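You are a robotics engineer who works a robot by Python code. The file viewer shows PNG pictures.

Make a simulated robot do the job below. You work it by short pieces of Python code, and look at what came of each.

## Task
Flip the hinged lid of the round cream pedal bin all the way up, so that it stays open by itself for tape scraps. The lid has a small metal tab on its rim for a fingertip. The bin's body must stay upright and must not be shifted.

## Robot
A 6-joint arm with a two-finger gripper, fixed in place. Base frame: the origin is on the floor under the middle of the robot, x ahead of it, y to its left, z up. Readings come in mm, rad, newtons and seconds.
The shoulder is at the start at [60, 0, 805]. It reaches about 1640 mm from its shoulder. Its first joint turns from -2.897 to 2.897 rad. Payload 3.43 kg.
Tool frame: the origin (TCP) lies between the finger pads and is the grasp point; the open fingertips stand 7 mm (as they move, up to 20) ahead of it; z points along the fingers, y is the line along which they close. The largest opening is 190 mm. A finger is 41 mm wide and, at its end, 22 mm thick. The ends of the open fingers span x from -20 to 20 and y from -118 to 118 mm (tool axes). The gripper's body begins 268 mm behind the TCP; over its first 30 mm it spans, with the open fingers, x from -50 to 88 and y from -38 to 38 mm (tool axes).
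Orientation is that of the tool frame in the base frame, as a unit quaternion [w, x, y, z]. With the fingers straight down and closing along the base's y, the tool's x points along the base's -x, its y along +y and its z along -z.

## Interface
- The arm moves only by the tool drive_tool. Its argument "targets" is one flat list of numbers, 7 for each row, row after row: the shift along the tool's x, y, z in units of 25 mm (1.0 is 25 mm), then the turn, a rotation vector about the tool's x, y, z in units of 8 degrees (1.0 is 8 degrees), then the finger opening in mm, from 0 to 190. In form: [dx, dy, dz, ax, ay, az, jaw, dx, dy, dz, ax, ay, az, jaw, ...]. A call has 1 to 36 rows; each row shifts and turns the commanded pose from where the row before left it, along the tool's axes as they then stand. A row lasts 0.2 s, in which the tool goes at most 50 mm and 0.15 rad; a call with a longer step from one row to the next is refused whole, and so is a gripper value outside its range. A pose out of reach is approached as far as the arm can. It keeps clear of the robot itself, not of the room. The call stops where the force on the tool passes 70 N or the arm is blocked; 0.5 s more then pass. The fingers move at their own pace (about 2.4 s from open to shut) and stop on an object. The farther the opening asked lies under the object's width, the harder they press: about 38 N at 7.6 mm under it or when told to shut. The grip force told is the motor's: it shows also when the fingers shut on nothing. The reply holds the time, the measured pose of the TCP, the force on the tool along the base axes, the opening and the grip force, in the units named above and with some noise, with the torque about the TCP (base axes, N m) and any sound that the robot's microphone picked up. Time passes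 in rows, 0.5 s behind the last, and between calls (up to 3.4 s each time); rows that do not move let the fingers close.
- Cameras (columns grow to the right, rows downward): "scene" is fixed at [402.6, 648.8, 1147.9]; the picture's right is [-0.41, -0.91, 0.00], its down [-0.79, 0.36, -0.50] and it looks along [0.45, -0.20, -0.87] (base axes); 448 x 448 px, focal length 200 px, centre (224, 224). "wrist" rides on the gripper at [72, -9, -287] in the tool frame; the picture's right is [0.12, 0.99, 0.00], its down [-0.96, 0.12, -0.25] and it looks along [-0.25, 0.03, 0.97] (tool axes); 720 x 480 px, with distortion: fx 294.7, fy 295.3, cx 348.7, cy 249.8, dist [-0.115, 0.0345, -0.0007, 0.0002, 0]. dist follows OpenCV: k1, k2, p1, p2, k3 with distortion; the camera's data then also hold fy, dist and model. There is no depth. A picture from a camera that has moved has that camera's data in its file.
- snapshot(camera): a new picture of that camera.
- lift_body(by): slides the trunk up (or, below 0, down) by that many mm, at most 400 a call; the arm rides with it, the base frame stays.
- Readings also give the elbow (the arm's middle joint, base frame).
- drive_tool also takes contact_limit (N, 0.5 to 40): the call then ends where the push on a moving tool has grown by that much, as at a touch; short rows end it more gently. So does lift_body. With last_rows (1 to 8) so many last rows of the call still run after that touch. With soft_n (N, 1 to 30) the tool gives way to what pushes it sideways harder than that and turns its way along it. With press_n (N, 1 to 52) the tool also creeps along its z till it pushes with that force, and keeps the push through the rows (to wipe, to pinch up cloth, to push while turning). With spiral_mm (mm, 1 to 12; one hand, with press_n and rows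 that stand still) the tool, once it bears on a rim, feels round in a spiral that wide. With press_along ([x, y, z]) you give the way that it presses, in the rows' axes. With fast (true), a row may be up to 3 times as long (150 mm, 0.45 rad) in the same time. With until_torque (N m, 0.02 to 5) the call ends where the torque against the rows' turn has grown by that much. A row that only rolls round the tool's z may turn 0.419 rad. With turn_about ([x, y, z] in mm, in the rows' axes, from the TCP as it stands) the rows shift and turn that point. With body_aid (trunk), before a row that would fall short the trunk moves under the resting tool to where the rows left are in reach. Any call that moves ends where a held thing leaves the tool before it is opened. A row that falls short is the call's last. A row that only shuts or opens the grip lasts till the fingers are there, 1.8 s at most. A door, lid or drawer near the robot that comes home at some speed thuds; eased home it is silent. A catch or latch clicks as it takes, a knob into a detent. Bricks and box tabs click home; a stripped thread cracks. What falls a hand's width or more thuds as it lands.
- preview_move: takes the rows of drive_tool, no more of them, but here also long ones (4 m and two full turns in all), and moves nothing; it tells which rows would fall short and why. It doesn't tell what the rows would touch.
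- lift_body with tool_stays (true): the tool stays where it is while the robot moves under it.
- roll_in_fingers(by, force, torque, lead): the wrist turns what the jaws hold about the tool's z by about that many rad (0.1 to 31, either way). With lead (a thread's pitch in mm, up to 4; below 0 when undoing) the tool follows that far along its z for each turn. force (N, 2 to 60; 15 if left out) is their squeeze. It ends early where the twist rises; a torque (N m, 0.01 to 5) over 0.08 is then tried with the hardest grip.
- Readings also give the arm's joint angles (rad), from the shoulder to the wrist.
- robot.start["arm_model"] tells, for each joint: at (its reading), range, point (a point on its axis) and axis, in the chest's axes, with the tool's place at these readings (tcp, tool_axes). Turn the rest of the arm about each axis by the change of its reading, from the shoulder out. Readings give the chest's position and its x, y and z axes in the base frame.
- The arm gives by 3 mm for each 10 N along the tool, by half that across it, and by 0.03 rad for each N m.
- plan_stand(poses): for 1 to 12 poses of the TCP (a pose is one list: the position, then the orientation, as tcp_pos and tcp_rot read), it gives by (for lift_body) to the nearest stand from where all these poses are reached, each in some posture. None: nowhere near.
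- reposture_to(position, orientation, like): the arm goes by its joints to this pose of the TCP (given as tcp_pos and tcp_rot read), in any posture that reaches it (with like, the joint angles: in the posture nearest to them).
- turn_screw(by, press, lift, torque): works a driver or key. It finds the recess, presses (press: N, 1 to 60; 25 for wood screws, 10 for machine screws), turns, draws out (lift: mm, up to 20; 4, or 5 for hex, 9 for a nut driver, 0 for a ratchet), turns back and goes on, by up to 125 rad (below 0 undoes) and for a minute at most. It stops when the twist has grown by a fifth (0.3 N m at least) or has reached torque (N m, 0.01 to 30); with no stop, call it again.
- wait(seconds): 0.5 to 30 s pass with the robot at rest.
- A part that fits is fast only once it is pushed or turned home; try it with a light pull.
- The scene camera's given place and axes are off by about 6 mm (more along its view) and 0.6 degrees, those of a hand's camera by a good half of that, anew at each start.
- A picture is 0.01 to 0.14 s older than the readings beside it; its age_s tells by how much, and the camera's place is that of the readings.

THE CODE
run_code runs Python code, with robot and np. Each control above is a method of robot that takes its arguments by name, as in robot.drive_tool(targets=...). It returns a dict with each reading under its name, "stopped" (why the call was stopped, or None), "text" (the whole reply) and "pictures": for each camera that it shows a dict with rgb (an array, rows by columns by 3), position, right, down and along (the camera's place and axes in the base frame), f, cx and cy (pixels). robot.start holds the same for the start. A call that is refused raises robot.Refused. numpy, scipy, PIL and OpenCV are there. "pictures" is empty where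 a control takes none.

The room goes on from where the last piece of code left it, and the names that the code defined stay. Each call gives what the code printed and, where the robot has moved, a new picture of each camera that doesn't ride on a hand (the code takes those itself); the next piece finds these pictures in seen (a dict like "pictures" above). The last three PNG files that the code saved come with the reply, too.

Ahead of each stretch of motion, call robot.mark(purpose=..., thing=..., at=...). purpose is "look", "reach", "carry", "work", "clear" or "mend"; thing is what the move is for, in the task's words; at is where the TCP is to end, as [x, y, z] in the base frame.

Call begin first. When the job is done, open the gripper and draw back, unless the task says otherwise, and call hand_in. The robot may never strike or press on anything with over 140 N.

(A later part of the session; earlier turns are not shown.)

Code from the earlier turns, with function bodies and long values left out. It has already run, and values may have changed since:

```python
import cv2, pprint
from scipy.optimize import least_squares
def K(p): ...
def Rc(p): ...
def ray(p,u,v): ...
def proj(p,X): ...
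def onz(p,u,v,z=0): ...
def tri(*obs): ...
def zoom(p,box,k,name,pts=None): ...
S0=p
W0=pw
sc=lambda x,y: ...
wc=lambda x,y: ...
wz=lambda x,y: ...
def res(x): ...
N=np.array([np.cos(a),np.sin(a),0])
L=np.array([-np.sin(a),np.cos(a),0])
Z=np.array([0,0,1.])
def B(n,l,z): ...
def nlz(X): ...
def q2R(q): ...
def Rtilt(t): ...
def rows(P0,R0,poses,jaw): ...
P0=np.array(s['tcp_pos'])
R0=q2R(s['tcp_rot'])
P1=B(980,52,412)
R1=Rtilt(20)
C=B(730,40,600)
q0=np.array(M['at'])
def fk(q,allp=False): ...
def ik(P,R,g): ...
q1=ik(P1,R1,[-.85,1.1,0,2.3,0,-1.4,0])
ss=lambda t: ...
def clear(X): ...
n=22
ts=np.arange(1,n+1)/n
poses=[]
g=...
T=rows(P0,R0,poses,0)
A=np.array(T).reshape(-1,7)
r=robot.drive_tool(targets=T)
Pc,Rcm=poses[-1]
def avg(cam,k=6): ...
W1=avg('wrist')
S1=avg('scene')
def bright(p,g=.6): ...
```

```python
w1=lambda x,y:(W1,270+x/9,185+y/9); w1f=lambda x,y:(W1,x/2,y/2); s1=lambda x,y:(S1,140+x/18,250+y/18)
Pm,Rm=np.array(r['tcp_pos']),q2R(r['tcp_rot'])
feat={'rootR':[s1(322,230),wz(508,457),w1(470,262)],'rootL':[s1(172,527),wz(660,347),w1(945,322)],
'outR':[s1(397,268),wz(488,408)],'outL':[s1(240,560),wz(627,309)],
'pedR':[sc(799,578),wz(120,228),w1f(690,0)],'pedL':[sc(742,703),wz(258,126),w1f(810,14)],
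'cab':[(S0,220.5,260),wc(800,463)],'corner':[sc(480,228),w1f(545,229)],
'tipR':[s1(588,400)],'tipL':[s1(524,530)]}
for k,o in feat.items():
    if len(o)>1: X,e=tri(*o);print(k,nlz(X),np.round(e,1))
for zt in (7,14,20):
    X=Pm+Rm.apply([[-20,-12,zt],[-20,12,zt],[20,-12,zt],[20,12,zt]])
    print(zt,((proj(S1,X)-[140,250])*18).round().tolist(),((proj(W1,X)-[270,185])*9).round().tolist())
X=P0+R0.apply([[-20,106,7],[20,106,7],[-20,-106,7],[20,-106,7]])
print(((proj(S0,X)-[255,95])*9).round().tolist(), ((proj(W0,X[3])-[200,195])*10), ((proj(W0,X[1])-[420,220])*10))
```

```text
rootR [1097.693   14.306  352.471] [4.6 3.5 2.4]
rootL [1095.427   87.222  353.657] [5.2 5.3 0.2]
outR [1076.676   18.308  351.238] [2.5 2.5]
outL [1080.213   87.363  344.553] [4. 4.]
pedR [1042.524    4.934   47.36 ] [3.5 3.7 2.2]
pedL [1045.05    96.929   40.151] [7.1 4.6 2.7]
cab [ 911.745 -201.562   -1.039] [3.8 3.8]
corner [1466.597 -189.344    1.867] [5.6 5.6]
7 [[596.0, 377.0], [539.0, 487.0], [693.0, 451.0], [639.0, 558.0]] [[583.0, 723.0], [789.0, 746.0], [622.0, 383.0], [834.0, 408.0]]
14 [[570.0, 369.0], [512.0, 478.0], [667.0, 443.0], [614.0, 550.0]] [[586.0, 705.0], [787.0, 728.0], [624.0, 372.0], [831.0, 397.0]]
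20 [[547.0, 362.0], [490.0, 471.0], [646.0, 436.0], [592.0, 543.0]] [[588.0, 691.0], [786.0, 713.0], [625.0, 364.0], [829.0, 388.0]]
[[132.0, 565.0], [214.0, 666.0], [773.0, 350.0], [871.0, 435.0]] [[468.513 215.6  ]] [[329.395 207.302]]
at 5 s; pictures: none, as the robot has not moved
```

```python
print('tips',nlz(onz(*s1(590,395),424)),nlz(onz(*s1(527,510),424)))
for z in (348,352,356):
    print(z,'tab edge',nlz(onz(*s1(385,305),z)),nlz(onz(*s1(326,415),z)),nlz(onz(*s1(262,530),z)),'lid front',nlz(onz(*s1(256,378),z+5)))
    print('   W0',nlz(onz(*wz(556,357),z)),nlz(onz(*wz(585,397),z+5)))
def onn(p,u,v,n):
    d=ray(p,u,v);return p['position']+d*(n-p['position']@N)/(d@N)
print('tab top edge',nlz(onn(*w1(715,253),1078)),'root',nlz(onn(*w1(710,285),1094)),'ring bottom',nlz(onn(*w1(725,182),1096)))
for q in ((68,315),(1305,470),(88,240),(1300,385),(115,130),(1315,250)):
    d=nlz(ray(*w1(*q)));c=nlz(W1['position']);h=d[:2]/np.linalg.norm(d[:2])
    print(q,np.cross(np.r_[h,0],np.r_[np.array([1221,52])-c[:2],0])[2], nlz(onn(*w1(*q),1191)))
print('wall',nlz(onz(*w1f(545,229))),nlz(onz(*w1f(850,268))),nlz(onz(*w1f(1320,346))))
```

```text
tips [993.892  42.926 424.   ] [994.629  68.154 424.   ]
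348 tab edge [1073.622   27.265  348.   ] [1073.331   54.21   348.   ] [1073.514   81.695  348.   ] lid front [1090.164   53.188  353.   ]
   W0 [1081.028   51.955  348.   ] [1100.02   51.83  353.  ]
352 tab edge [1071.971   27.999  352.   ] [1071.681   54.81   352.   ] [1071.863   82.157  352.   ] lid front [1088.419   53.797  357.   ]
   W0 [1078.642   50.485  352.   ] [1097.518   50.35   357.   ]
356 tab edge [1070.32    28.733  356.   ] [1070.032   55.409  356.   ] [1070.213   82.619  356.   ] lid front [1086.674   54.405  361.   ]
   W0 [1076.256   49.014  356.   ] [1095.015   48.871  361.   ]
tab top edge [1078.      49.863  351.02 ] root [1094.      49.908  352.508] ring bottom [1096.      50.397  335.316]
(68, 315) 126.73535065824862 [1191.     -71.148  352.121]
(1305, 470) -122.49057587384071 [1191.     170.76   353.308]
(88, 240) 125.02921007558118 [1191.     -69.406  337.063]
(1300, 385) -120.070149630401 [1191.     168.27   336.722]
(115, 130) 122.98781273269958 [1191.     -67.327  314.818]
(1315, 250) -120.69188702709087 [1191.     168.909  309.508]
wall [1470.588 -196.285    0.   ] [1472.571  246.247    0.   ] [1470.723 1022.742    0.   ]
at 5 s; pictures: none, as the robot has not moved
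```

```python
def go(poses,jaw=0,**k):
    global Pc,Rcm
    r=robot.drive_tool(targets=rows(Pc,Rcm,poses,jaw),**k);Pc,Rcm=poses[-1]
    print(r['text']);print('nlz',nlz(np.array(r['tcp_pos'])),'F',nlz(np.array(r['wrist_force'])));return r
P2=B(1066,51,322);C2=B(1005,51,322);Pa=Pc.copy()
poses=[((1-u)**2*Pa+2*u*(1-u)*C2+u*u*P2,R1) for u in ss(np.arange(1,11)/10)]
robot.mark(purpose='reach',thing="metal tab on the bin lid's rim",at=[float(x) for x in P2])
r=go(poses)
W2=avg('wrist');S2=avg('scene')
zoom(bright(W2),(220,150,480,330),5,'w.png');zoom(S2,(130,245,190,295),18,'a.png')
```

```text
time: 7.3
tcp_pos: [718.9, 791.2, 325.0]
tcp_rot: [0.53, -0.313, 0.757, 0.218]
wrist_force: [-0.3, -0.2, 0.8]
ft_torque: [-0.01, 0.01, 0.03]
grip_width: 0.1
grip_force: 31.5
joint angles: [-0.934, 1.257, 0.0, 2.068, 0.147, -1.4, 0.026]
elbow: [467.6, 554.9, 980.3]
joints allow a turn about the tool's z of: [2.967, -2.967]
trunk travel left (down, up): [-180.0, 60.0]
chest position: [-0.2, -0.1, 805.2]
chest axes: [[1.0, 0.0, -0.0001], [0.0, 1.0, -0.0004], [0.0001, 0.0004, 1.0]]
nlz [1067.802   51.124  325.   ] F [-0.354  0.071  0.8  ]
at 7 s; pictures: scene, w.png, a.png
```

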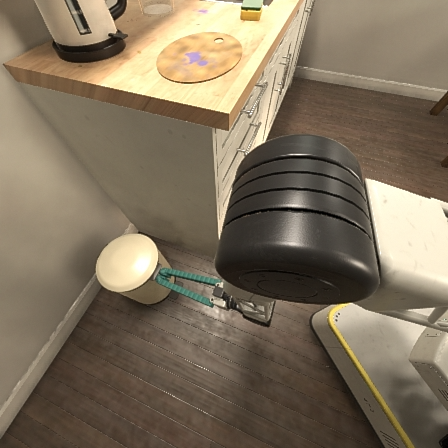

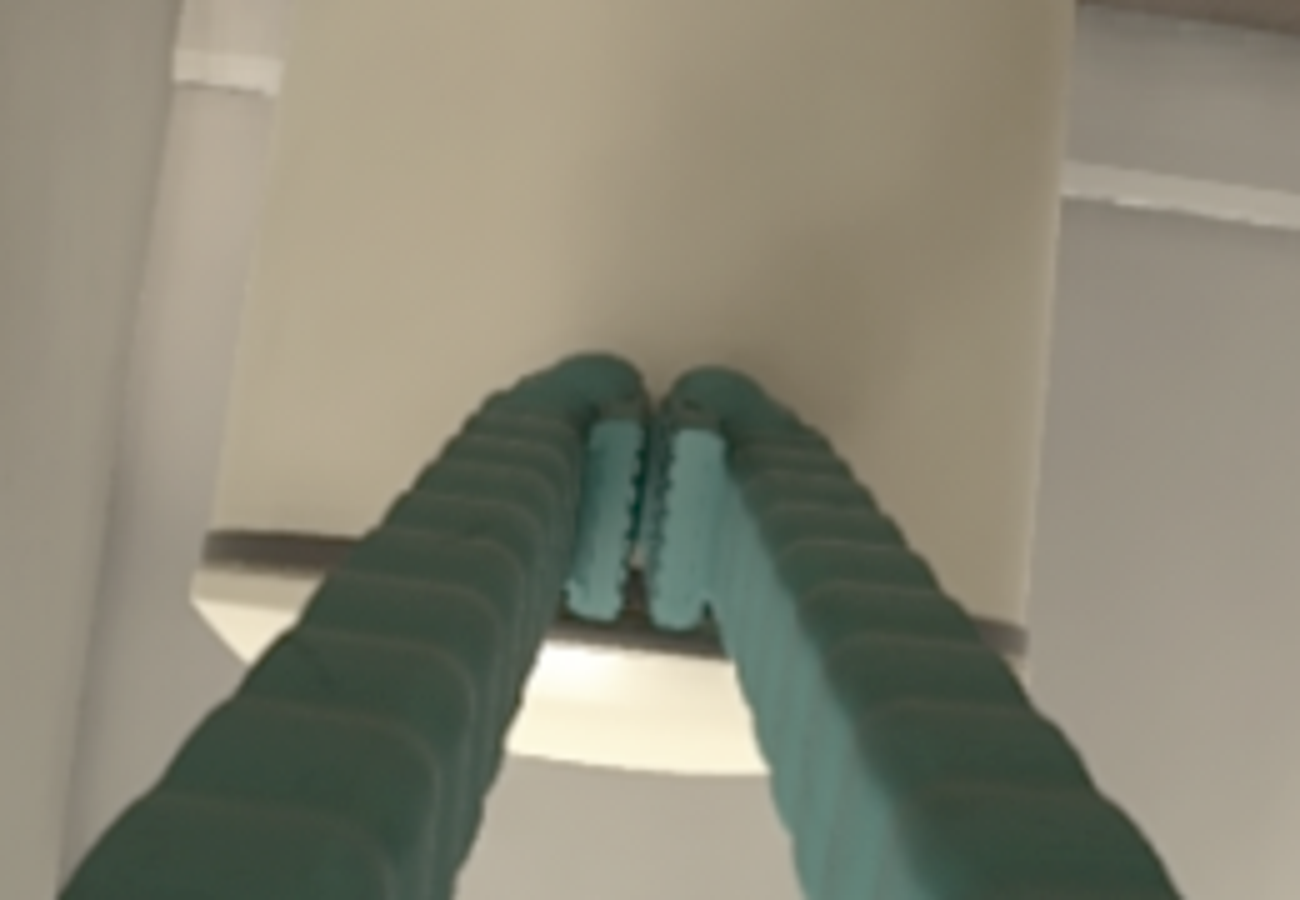

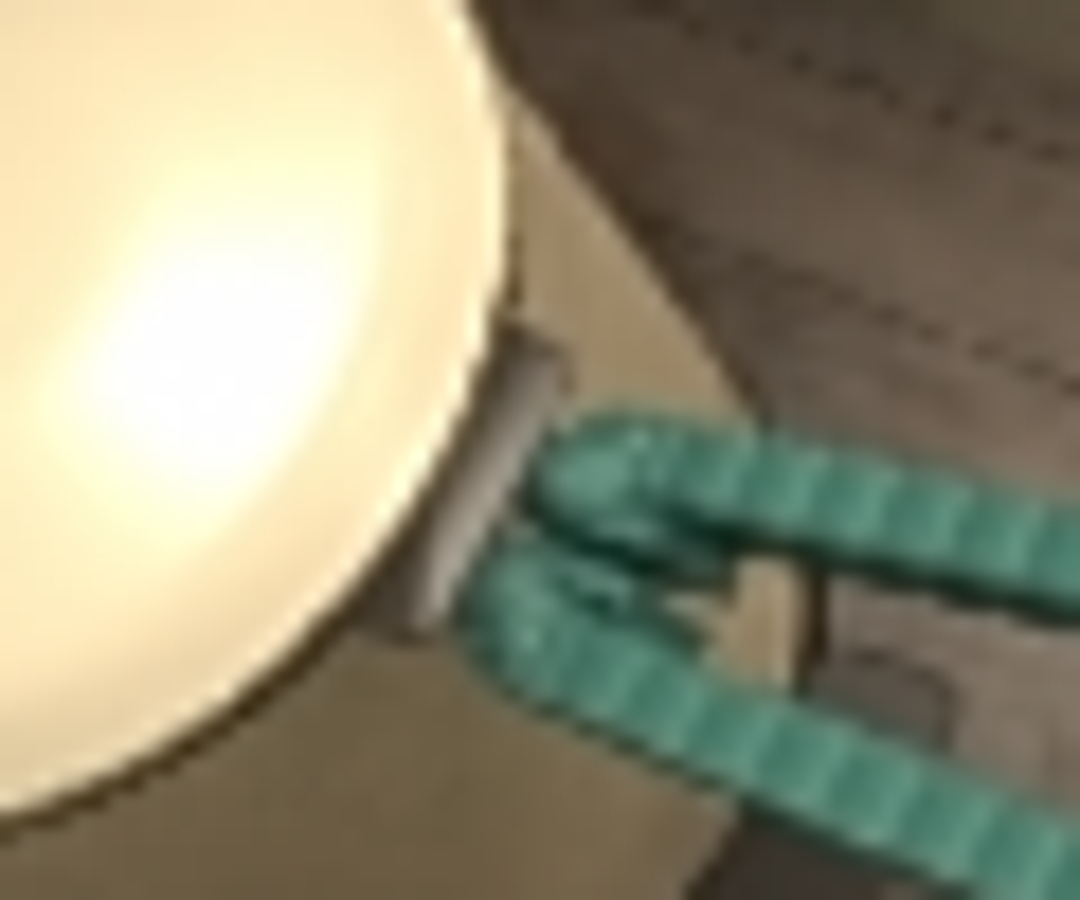

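```python
tipoff=R1.apply([-20,0,18])
Pc=np.array(r['tcp_pos'])*0.5+Pc*0.5
H=np.array([1350,347.])
def arc(th,rad): 
    th=np.radians(th);return B(H[0]-rad*np.cos(th),51,H[1]+rad*np.sin(th))-tipoff
t0=nlz(Pc+tipoff);rad0=np.hypot(H[0]-t0[0],t0[2]-H[1]);th0=np.degrees(np.arctan2(t0[2]-H[1],H[0]-t0[0]));print(t0,rad0,th0)
poses=[]
for u in ss(np.arange(1,15)/14):
    th=th0+(40-th0)*u
    poses.append((arc(th,np.interp(th,[th0,2,12,40],[rad0,rad0-1.5,rad0-5,rad0-6])),R1))
robot.mark(purpose='work',thing="hinged lid of the pedal bin",at=[float(x) for x in poses[-1][0]])
r=go(poses)
W3=avg('wrist');S3=avg('scene')
zoom(bright(W3,.8),(0,0,720,480),2,'w.png');zoom(S3,(50,200,200,350),7,'a.png')
```

```text
[1090.656   51.062  336.137] 259.5715407525793 -2.3984054030601514
time: 10.6
tcp_pos: [763.0, 837.0, 496.3]
tcp_rot: [0.531, -0.312, 0.757, 0.219]
wrist_force: [-1.4, -0.2, -1.1]
ft_torque: [0.0, 0.0, -0.01]
grip_width: 0.1
grip_force: 30.9
joint angles: [-0.922, 1.004, 0.0, 2.068, 0.143, -1.157, -0.009]
elbow: [438.2, 495.4, 1143.7]
joints allow a turn about the tool's z of: [2.967, -2.967]
trunk travel left (down, up): [-180.0, 60.0]
chest position: [-0.2, -0.2, 805.2]
chest axes: [[1.0, 0.0, -0.0001], [0.0, 1.0, -0.0004], [0.0001, 0.0004, 1.0]]
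nlz [1131.371   52.326  496.3  ] F [-1.131  0.849 -1.1  ]
at 11 s; pictures: scene, w.png, a.png
```

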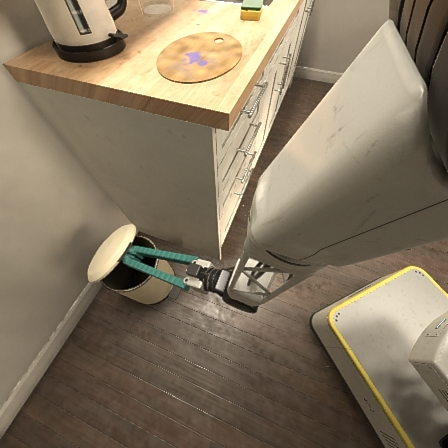

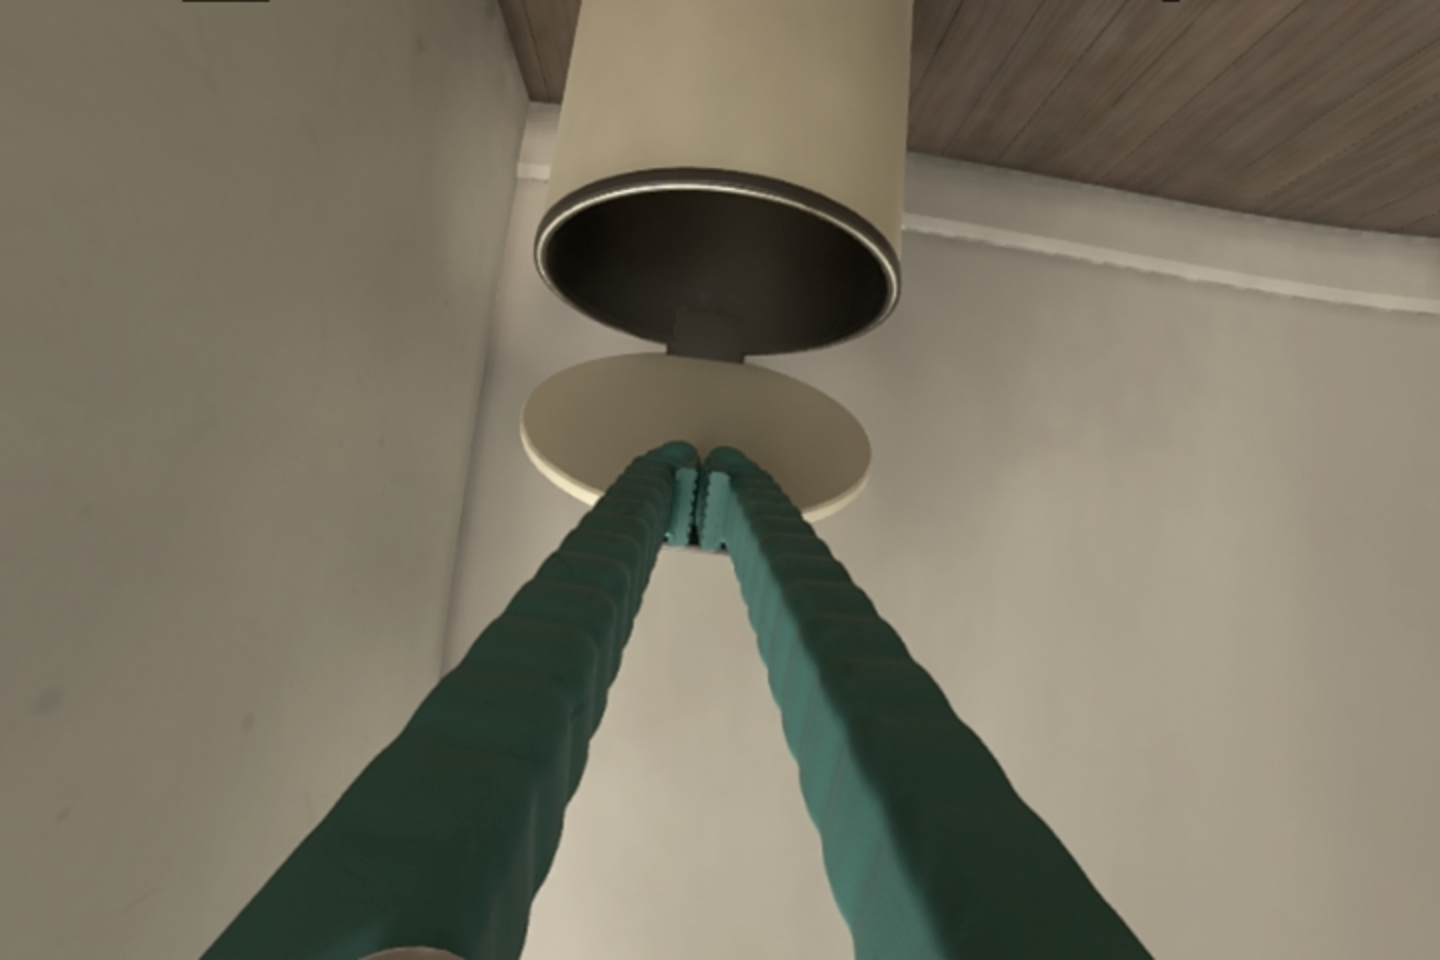

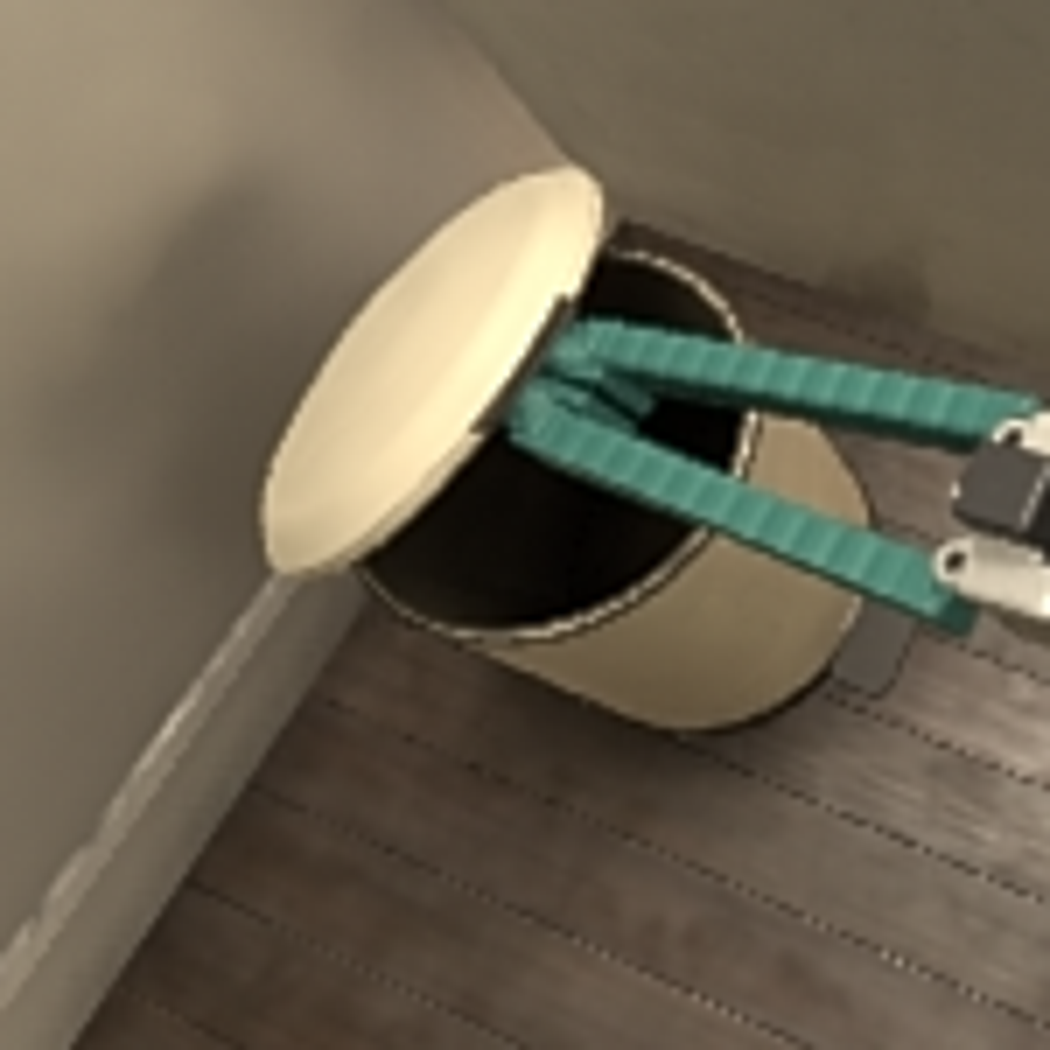

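```python
zoom(bright(W3,.7),(250,70,465,290),5,'w.png')
zoom(bright(S3,.8),(100,225,160,280),16,'a.png')
```

```text
at 11 s; pictures: w.png, a.png
```

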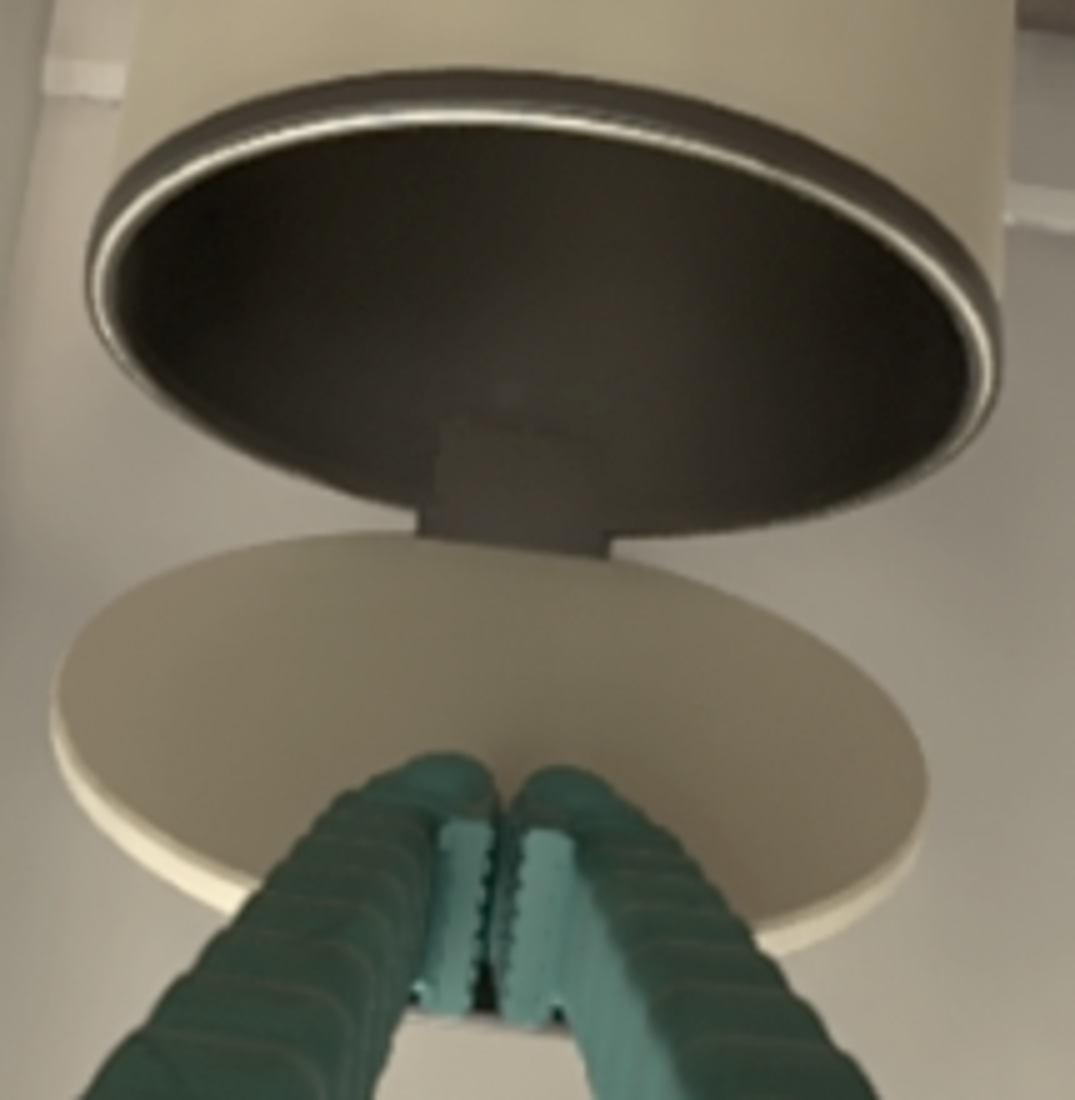

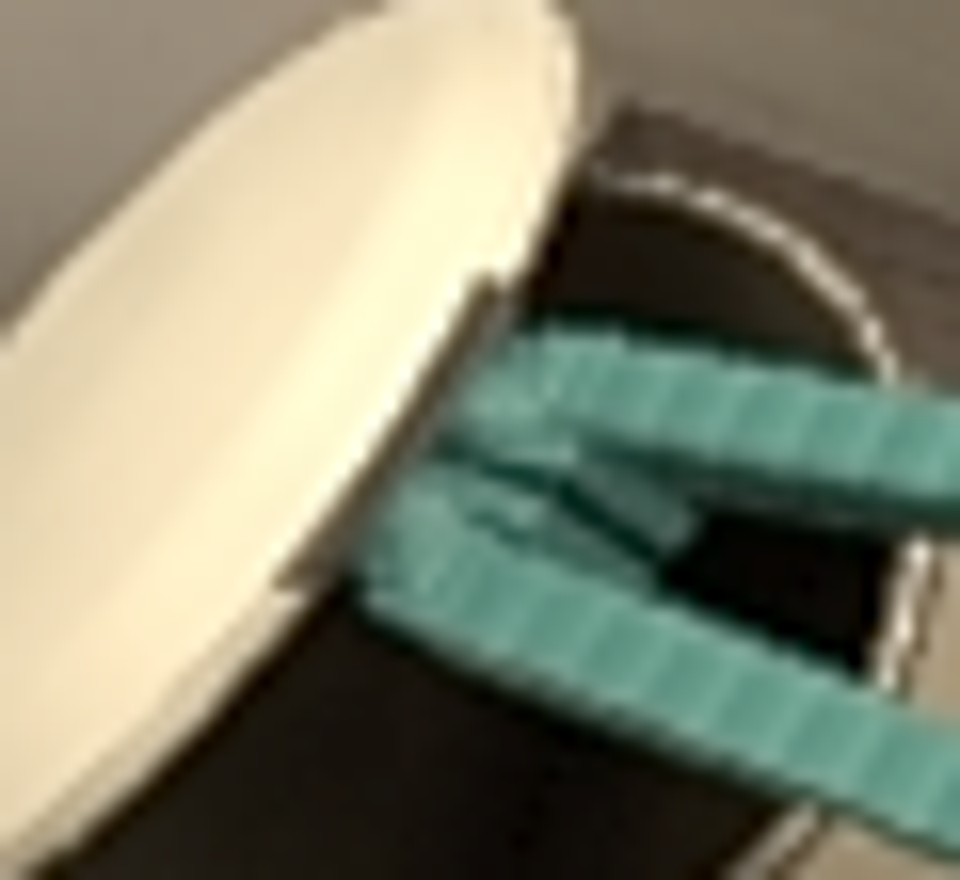

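```python
w3=lambda x,y:(W3,250+x/5,70+y/5)
rim=[w3(*q) for q in [(97,290),(130,220),(200,165),(320,125),(460,116),(600,128),(740,163),(870,225),(960,300),(988,370),(965,435),(125,365)]]
for z in (344,347,350):
    f=lambda x:[np.linalg.norm(nlz(onz(*o,z))[:2]-x[:2])-x[2] for o in rim]
    q=least_squares(f,[1222,51,120]);print(z,q.x,np.abs(q.fun).max(),'back',nlz(onz(*w3(415,512),z)),nlz(onz(*w3(612,538),z)))
def fitlid(obs,g,Rl=124.6):
    def f(x):
        th=np.radians(x[3]);nn=np.sin(th)*N+np.cos(th)*Z;c=B(*x[:3])
        e1=-np.cos(th)*N+np.sin(th)*Z
        aa=np.linspace(0,2*np.pi,1441)
        U=proj(obs[0][0],c+Rl*(np.outer(np.cos(aa),e1)+np.outer(np.sin(aa),L)))
        out=[]
        for _,u,v in obs:
            i=np.argmin(np.linalg.norm(U[:-1]-[u,v],axis=1));t=U[i+1]-U[i];t/=np.linalg.norm(t);d=np.array([u,v])-U[i]
            out.append(t[0]*d[1]-t[1]*d[0])
        return out
    q=least_squares(f,g);return q.x,np.round(q.fun,1)
lid=[w3(*q) for q in [(58,700),(85,625),(160,572),(260,541),(370,531),(510,544),(640,567),(760,607),(860,672),(915,735),(927,795),(890,862),(820,905),(765,925),(240,885),(150,832),(85,768)]]
x,e=fitlid(lid,[1250,51,430,40]);print(x,e)
th=np.radians(x[3]);Rm2=np.array([[np.cos(th),np.sin(th)],[-np.sin(th),np.cos(th)]])
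for c0 in ([1222,346],[1222,344],[1220,346]):
    print(np.linalg.solve(np.eye(2)-Rm2,x[[0,2]]-Rm2@np.array(c0)))
tp=nlz(np.array(r['tcp_pos'])+tipoff);d=tp[[0,2]]-x[[0,2]];print('tip in lid frame',d@[-np.cos(th),np.sin(th)],d@[np.sin(th),np.cos(th)])
```

```text
344 [1224.29    50.894  120.014] 1.128624483908368 back [1337.008   15.468  344.   ] [1338.712   85.596  344.   ]
347 [1217.866   50.791  118.023] 1.1099076056258355 back [1328.715   15.953  347.   ] [1330.391   84.918  347.   ]
350 [1211.442   50.688  116.033] 1.0911908574398268 back [1320.422   16.437  350.   ] [1322.07    84.239  350.   ]
[1256.158   50.785  423.636   39.612] [-0.4  0.2  0.6  0.8  0.3 -1.  -0.6  0.1 -0.3  0.2  0.2  0.  -0.2 -0.1
  0.8 -0.  -0.6]
[1346.865  337.395]
[1349.642  336.395]
[1345.865  334.618]
tip in lid frame 132.2202823220397 1.2974205935985141
at 11 s; pictures: none, as the robot has not moved
```

```python
H=np.array([1348,340.])
t0=nlz(Pc+tipoff);rad0=np.hypot(H[0]-t0[0],t0[2]-H[1]);th0=np.degrees(np.arctan2(t0[2]-H[1],H[0]-t0[0]));print(t0,rad0,th0)
poses=[(arc(th0+(87-th0)*u,rad0-2*u),R1) for u in ss(np.arange(1,16)/15)]
robot.mark(purpose='work',thing="hinged lid of the pedal bin",at=[float(x) for x in poses[-1][0]])
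r=go(poses)
W4=avg('wrist');S4=avg('scene')
zoom(bright(W4,.8),(0,0,720,480),2,'w.png');zoom(S4,(20,175,195,350),6,'a.png')
```

```text
[1155.753   51.     509.993] 256.6250865068316 41.48441622893426
time: 14.1
tcp_pos: [891.0, 964.9, 580.9]
tcp_rot: [0.531, -0.312, 0.757, 0.219]
wrist_force: [0.6, 0.2, 0.6]
ft_torque: [-0.04, 0.01, 0.01]
grip_width: 0.1
grip_force: 30.4
joint angles: [-0.894, 0.979, 0.0, 1.705, 0.15, -0.771, -0.07]
elbow: [442.2, 479.5, 1160.7]
joints allow a turn about the tool's z of: [2.967, -2.793]
trunk travel left (down, up): [-180.0, 60.0]
chest position: [-0.2, -0.1, 805.2]
chest axes: [[1.0, 0.0, -0.0001], [0.0, 1.0, -0.0004], [0.0001, 0.0004, 1.0]]
nlz [1312.319   52.255  580.9  ] F [ 0.566 -0.283  0.6  ]
at 14 s; pictures: scene, w.png, a.png
```

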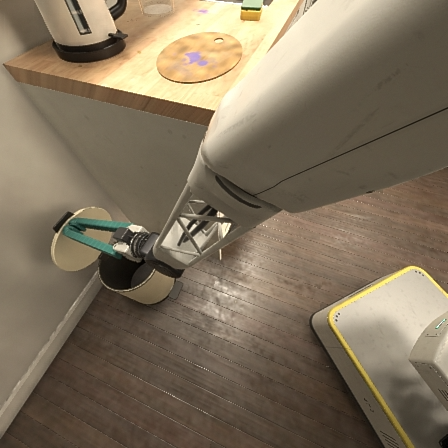

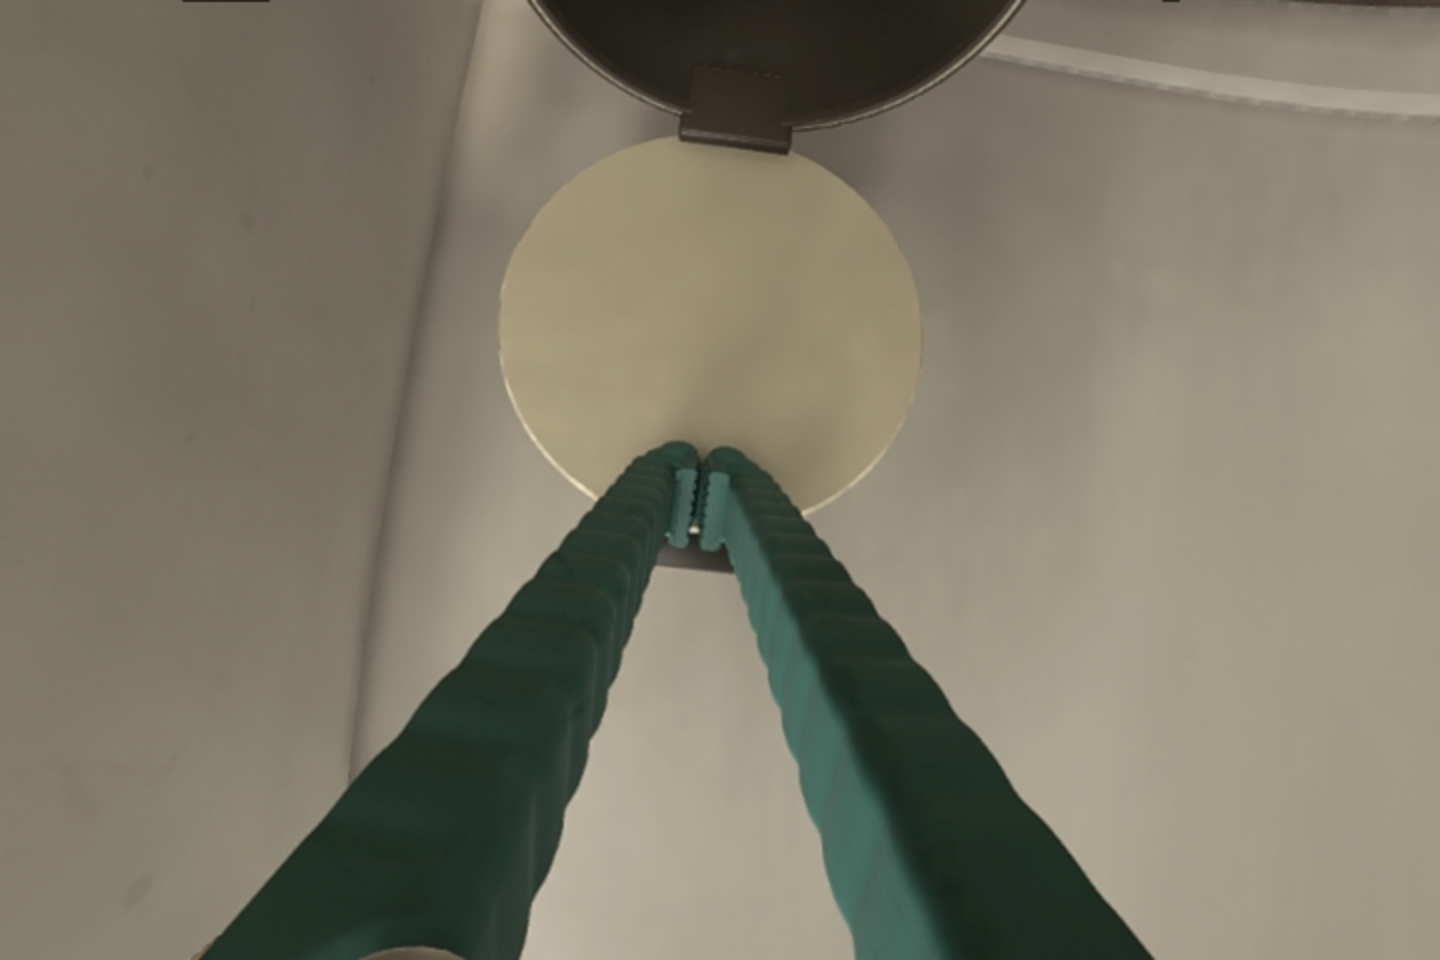

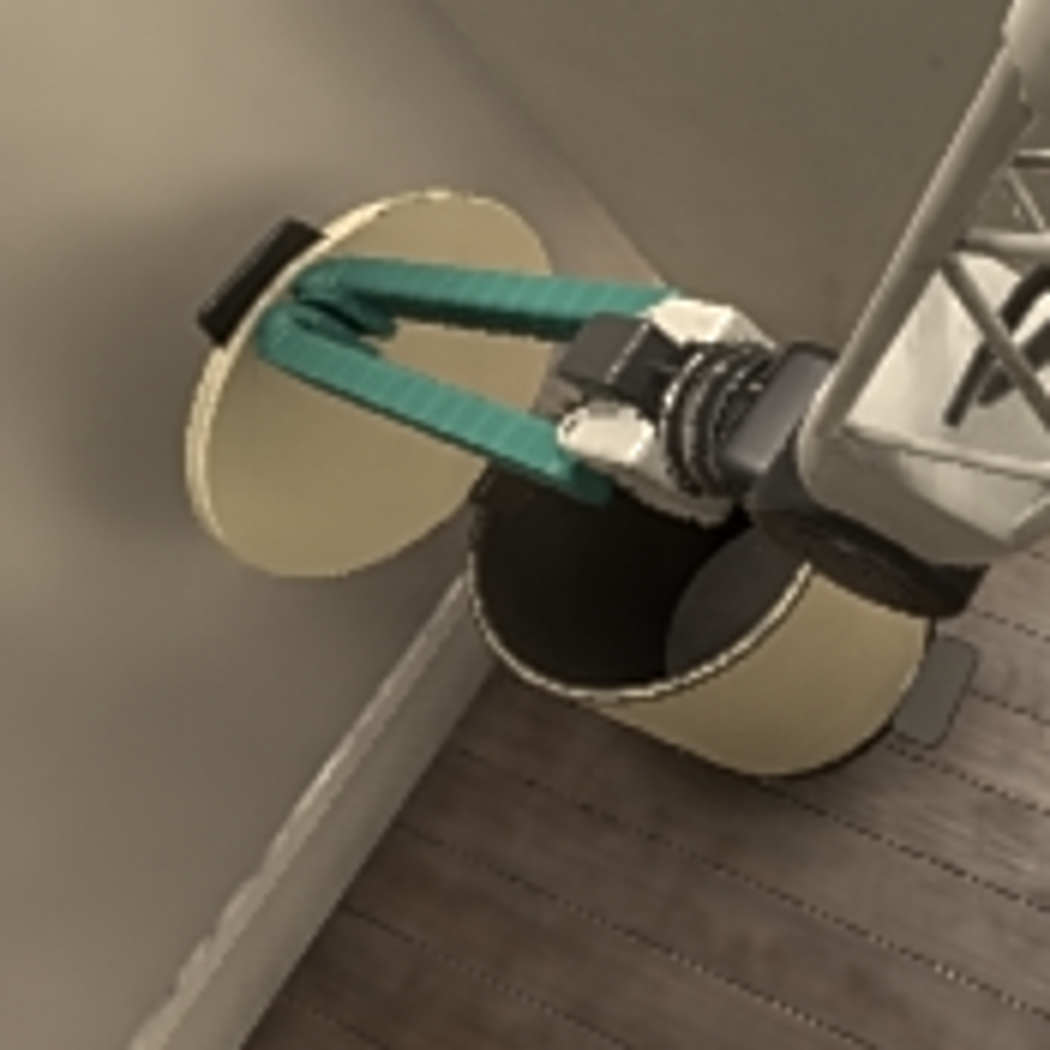

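```python
w4=lambda x,y:(W4,x/2,y/2)
lid=[w4(*q) for q in [(500,325),(515,250),(560,188),(620,151),(670,136),(800,156),(860,195),(905,260),(921,335),(908,410),(870,468),(820,503),(590,490),(535,435),(508,380)]]
print(fitlid(lid,[1350,51,465,90]))
W5=avg('wrist');S5=avg('scene')
zoom(bright(W5,.8),(0,0,720,480),2,'w.png');zoom(S5,(20,175,195,350),6,'a.png')
```

```text
(array([1343.054,   50.865,  469.016,   86.744]), array([-0.3,  0.5,  0.6,  0. ,  0.4, -0.6,  0.1, -0.4, -0.7,  0.4,  0.9,
       -0. , -0.1, -0.5, -0.3]))
at 14 s; pictures: w.png, a.png
```

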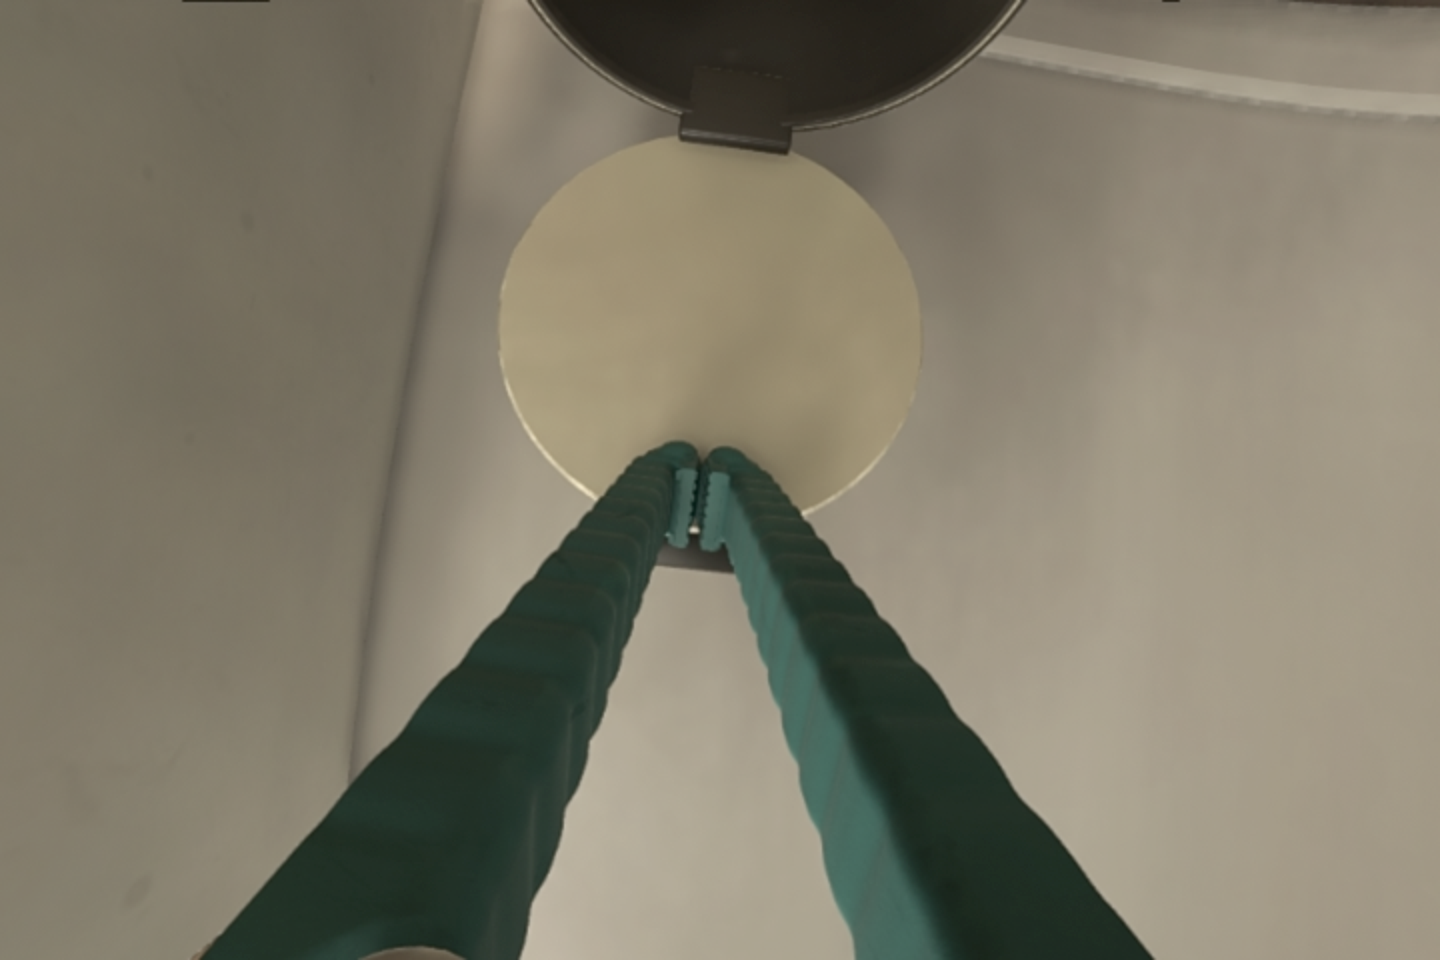

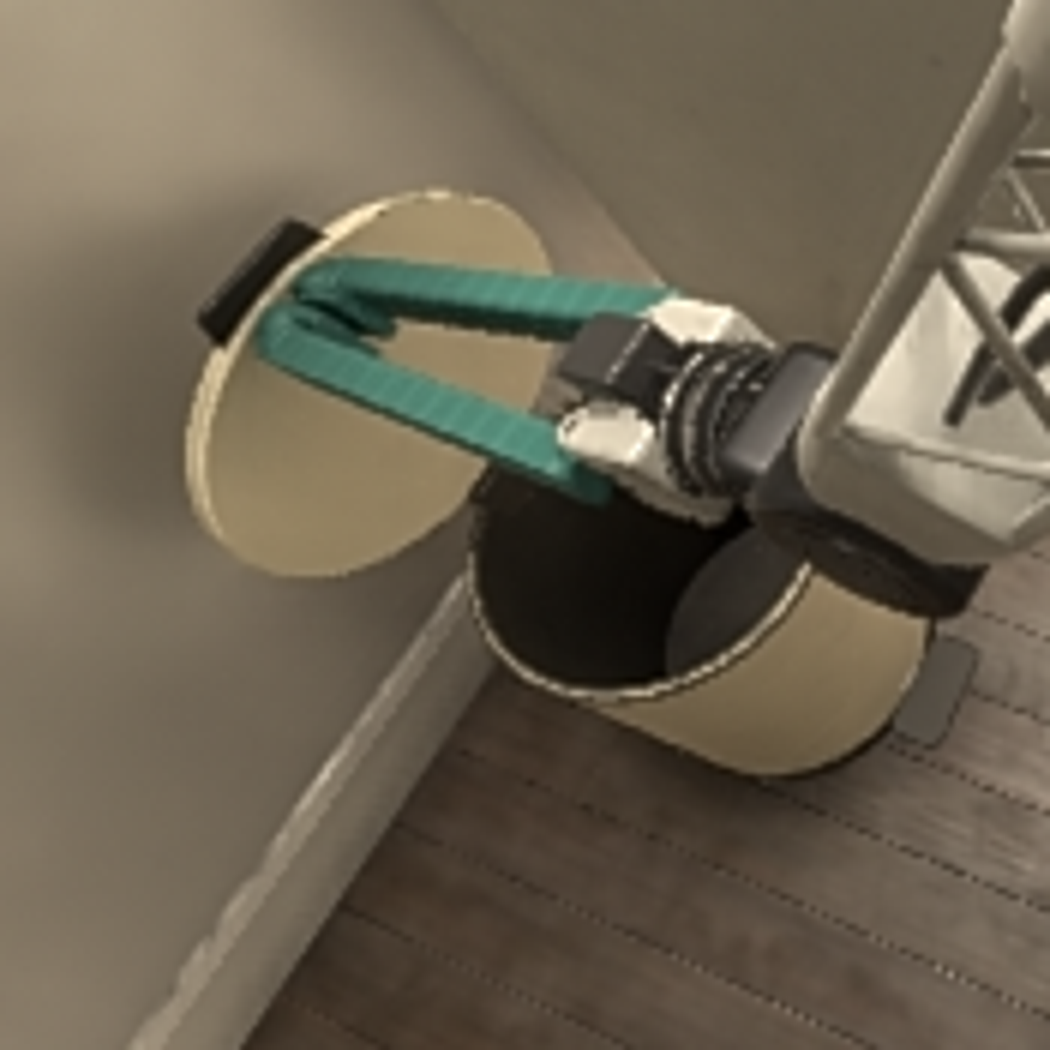

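```python
H=np.array([1349,344.])
t0=nlz(Pc+tipoff);rad0=np.hypot(H[0]-t0[0],t0[2]-H[1]);th0=np.degrees(np.arctan2(t0[2]-H[1],H[0]-t0[0]));print(t0,rad0,th0)
poses=[(arc(th0+(95-th0)*u,rad0+5*u),R1) for u in np.arange(1,9)/8]
robot.mark(purpose='work',thing="hinged lid of the pedal bin",at=[float(x) for x in poses[-1][0]])
r=go(poses,contact_limit=2.0)
W5=avg('wrist');S5=avg('scene')
zoom(bright(W5,.8),(0,0,720,480),2,'w.png');zoom(S5,(20,175,195,350),6,'a.png')
```

```text
[1334.674   51.     594.276] 250.68581475620388 86.72390921603636
time: 16.3
tcp_pos: [911.9, 984.9, 585.8]
tcp_rot: [0.532, -0.311, 0.756, 0.22]
wrist_force: [0.5, 0.2, 0.0]
ft_torque: [-0.01, 0.0, 0.0]
grip_width: 0.1
grip_force: 31.0
joint angles: [-0.888, 0.998, 0.0, 1.63, 0.152, -0.717, -0.079]
elbow: [451.3, 480.9, 1148.2]
joints allow a turn about the tool's z of: [2.967, -2.793]
trunk travel left (down, up): [-180.0, 60.0]
chest position: [-0.2, -0.2, 805.2]
chest axes: [[1.0, 0.0, -0.0001], [0.0, 1.0, -0.0004], [0.0001, 0.0004, 1.0]]
stopped in row 8: the force on the tool changed by as much as was asked; the commanded pose now lies on the row's line, as far along as the tool got
nlz [1341.24    51.619  585.8  ] F [ 0.495 -0.212  0.   ]
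at 16 s; pictures: scene, w.png, a.png
```

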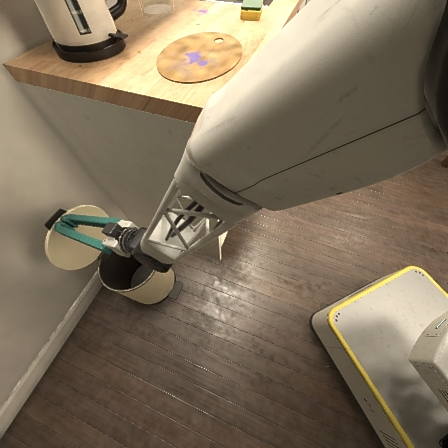

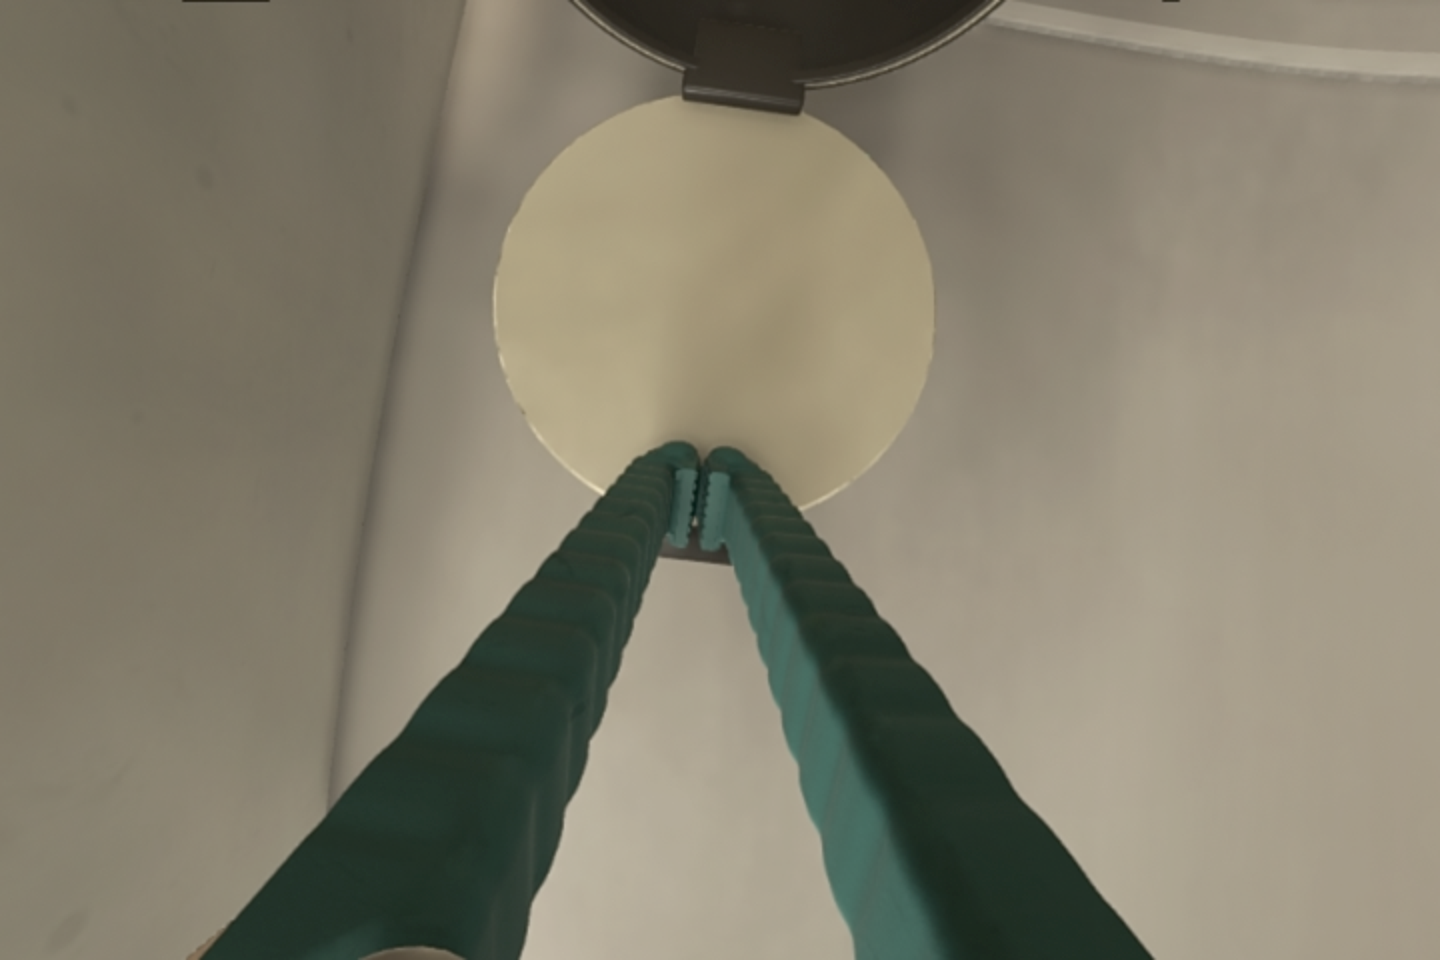

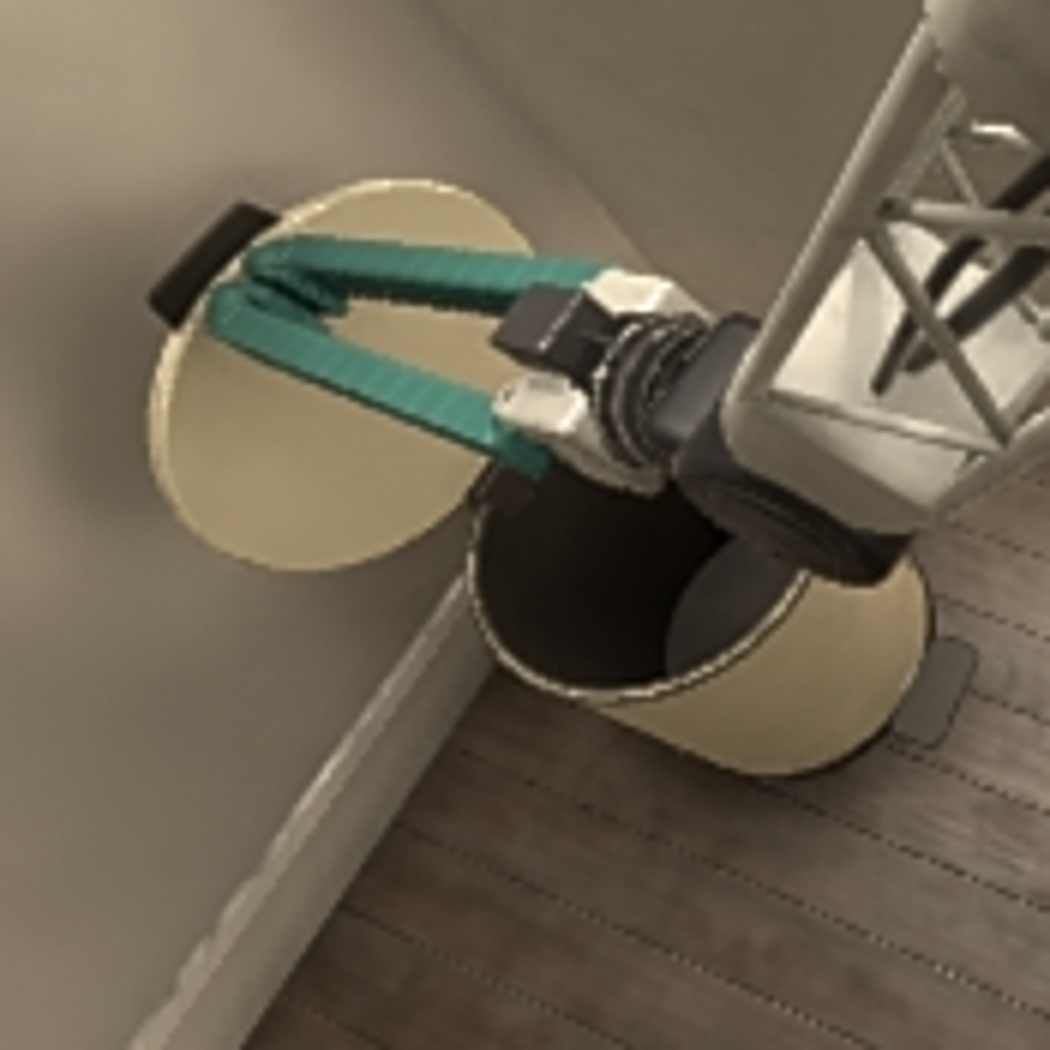

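```python
from scipy.ndimage import map_coordinates
def autolid(W,x):
    for it in range(3):
        th=np.radians(x[3]);c=B(*x[:3]);e1=-np.cos(th)*N+np.sin(th)*Z
        aa=np.radians(np.r_[np.arange(35,156,4),-np.arange(35,156,4)])
        U=proj(W,c+124.6*(np.outer(np.cos(aa),e1)+np.outer(np.sin(aa),L)));c2=proj(W,c)[0]
        im=W['rgb'].astype(float);ch=(im[...,1]-im[...,2])/im[...,1].clip(1)
        obs=[]
        for u in U:
            d=(u-c2)/np.linalg.norm(u-c2);t=np.arange(-8,8,.1)
            v=map_coordinates(ch,[u[1]+t*d[1],u[0]+t*d[0]],order=1)
            m=(v[:15].mean()+v[-15:].mean())/2;i=np.where(v>m)[0].max()
            obs.append((W,*(u+t[i]*d+.5)))
        x,e=fitlid(obs,x)
    return x,np.std(e)
W6=avg('wrist');S6=avg('scene')
print(autolid(W4,[1343,51,469,87]));print(autolid(W5,[1357,51,469,94]));print(autolid(W6,[1357,51,469,94]))
print(nlz(np.array(r['tcp_pos'])+tipoff))
def shift(a,b,box):
    A=cv2.cvtColor(a['rgb'],cv2.COLOR_RGB2GRAY).astype(np.float32)[box[1]:box[3],box[0]:box[2]];Bb=cv2.cvtColor(b['rgb'],cv2.COLOR_RGB2GRAY).astype(np.float32)[box[1]:box[3],box[0]:box[2]]
    cc,w=cv2.findTransformECC(A,Bb,np.eye(2,3,dtype=np.float32),cv2.MOTION_TRANSLATION,(3,100,1e-6),None,1);return w[:,2],cc
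print(shift(S4,S6,(100,280,140,298)),shift(S1,S6,(130,296,162,310)))
```

```text
(array([1341.127,   50.703,  469.606,   86.429]), np.float64(0.4293383579396734))
(array([1358.397,   50.12 ,  471.826,   94.461]), np.float64(0.3983838317745272))
(array([1358.252,   50.094,  471.553,   94.182]), np.float64(0.391387510202561))
[1364.995   51.619  598.437]
(array([-0.094,  0.056], dtype=float32), 0.9880508058398595) (array([0.053, 0.067], dtype=float32), 0.990723140278731)
at 16 s; pictures: none, as the robot has not moved
```

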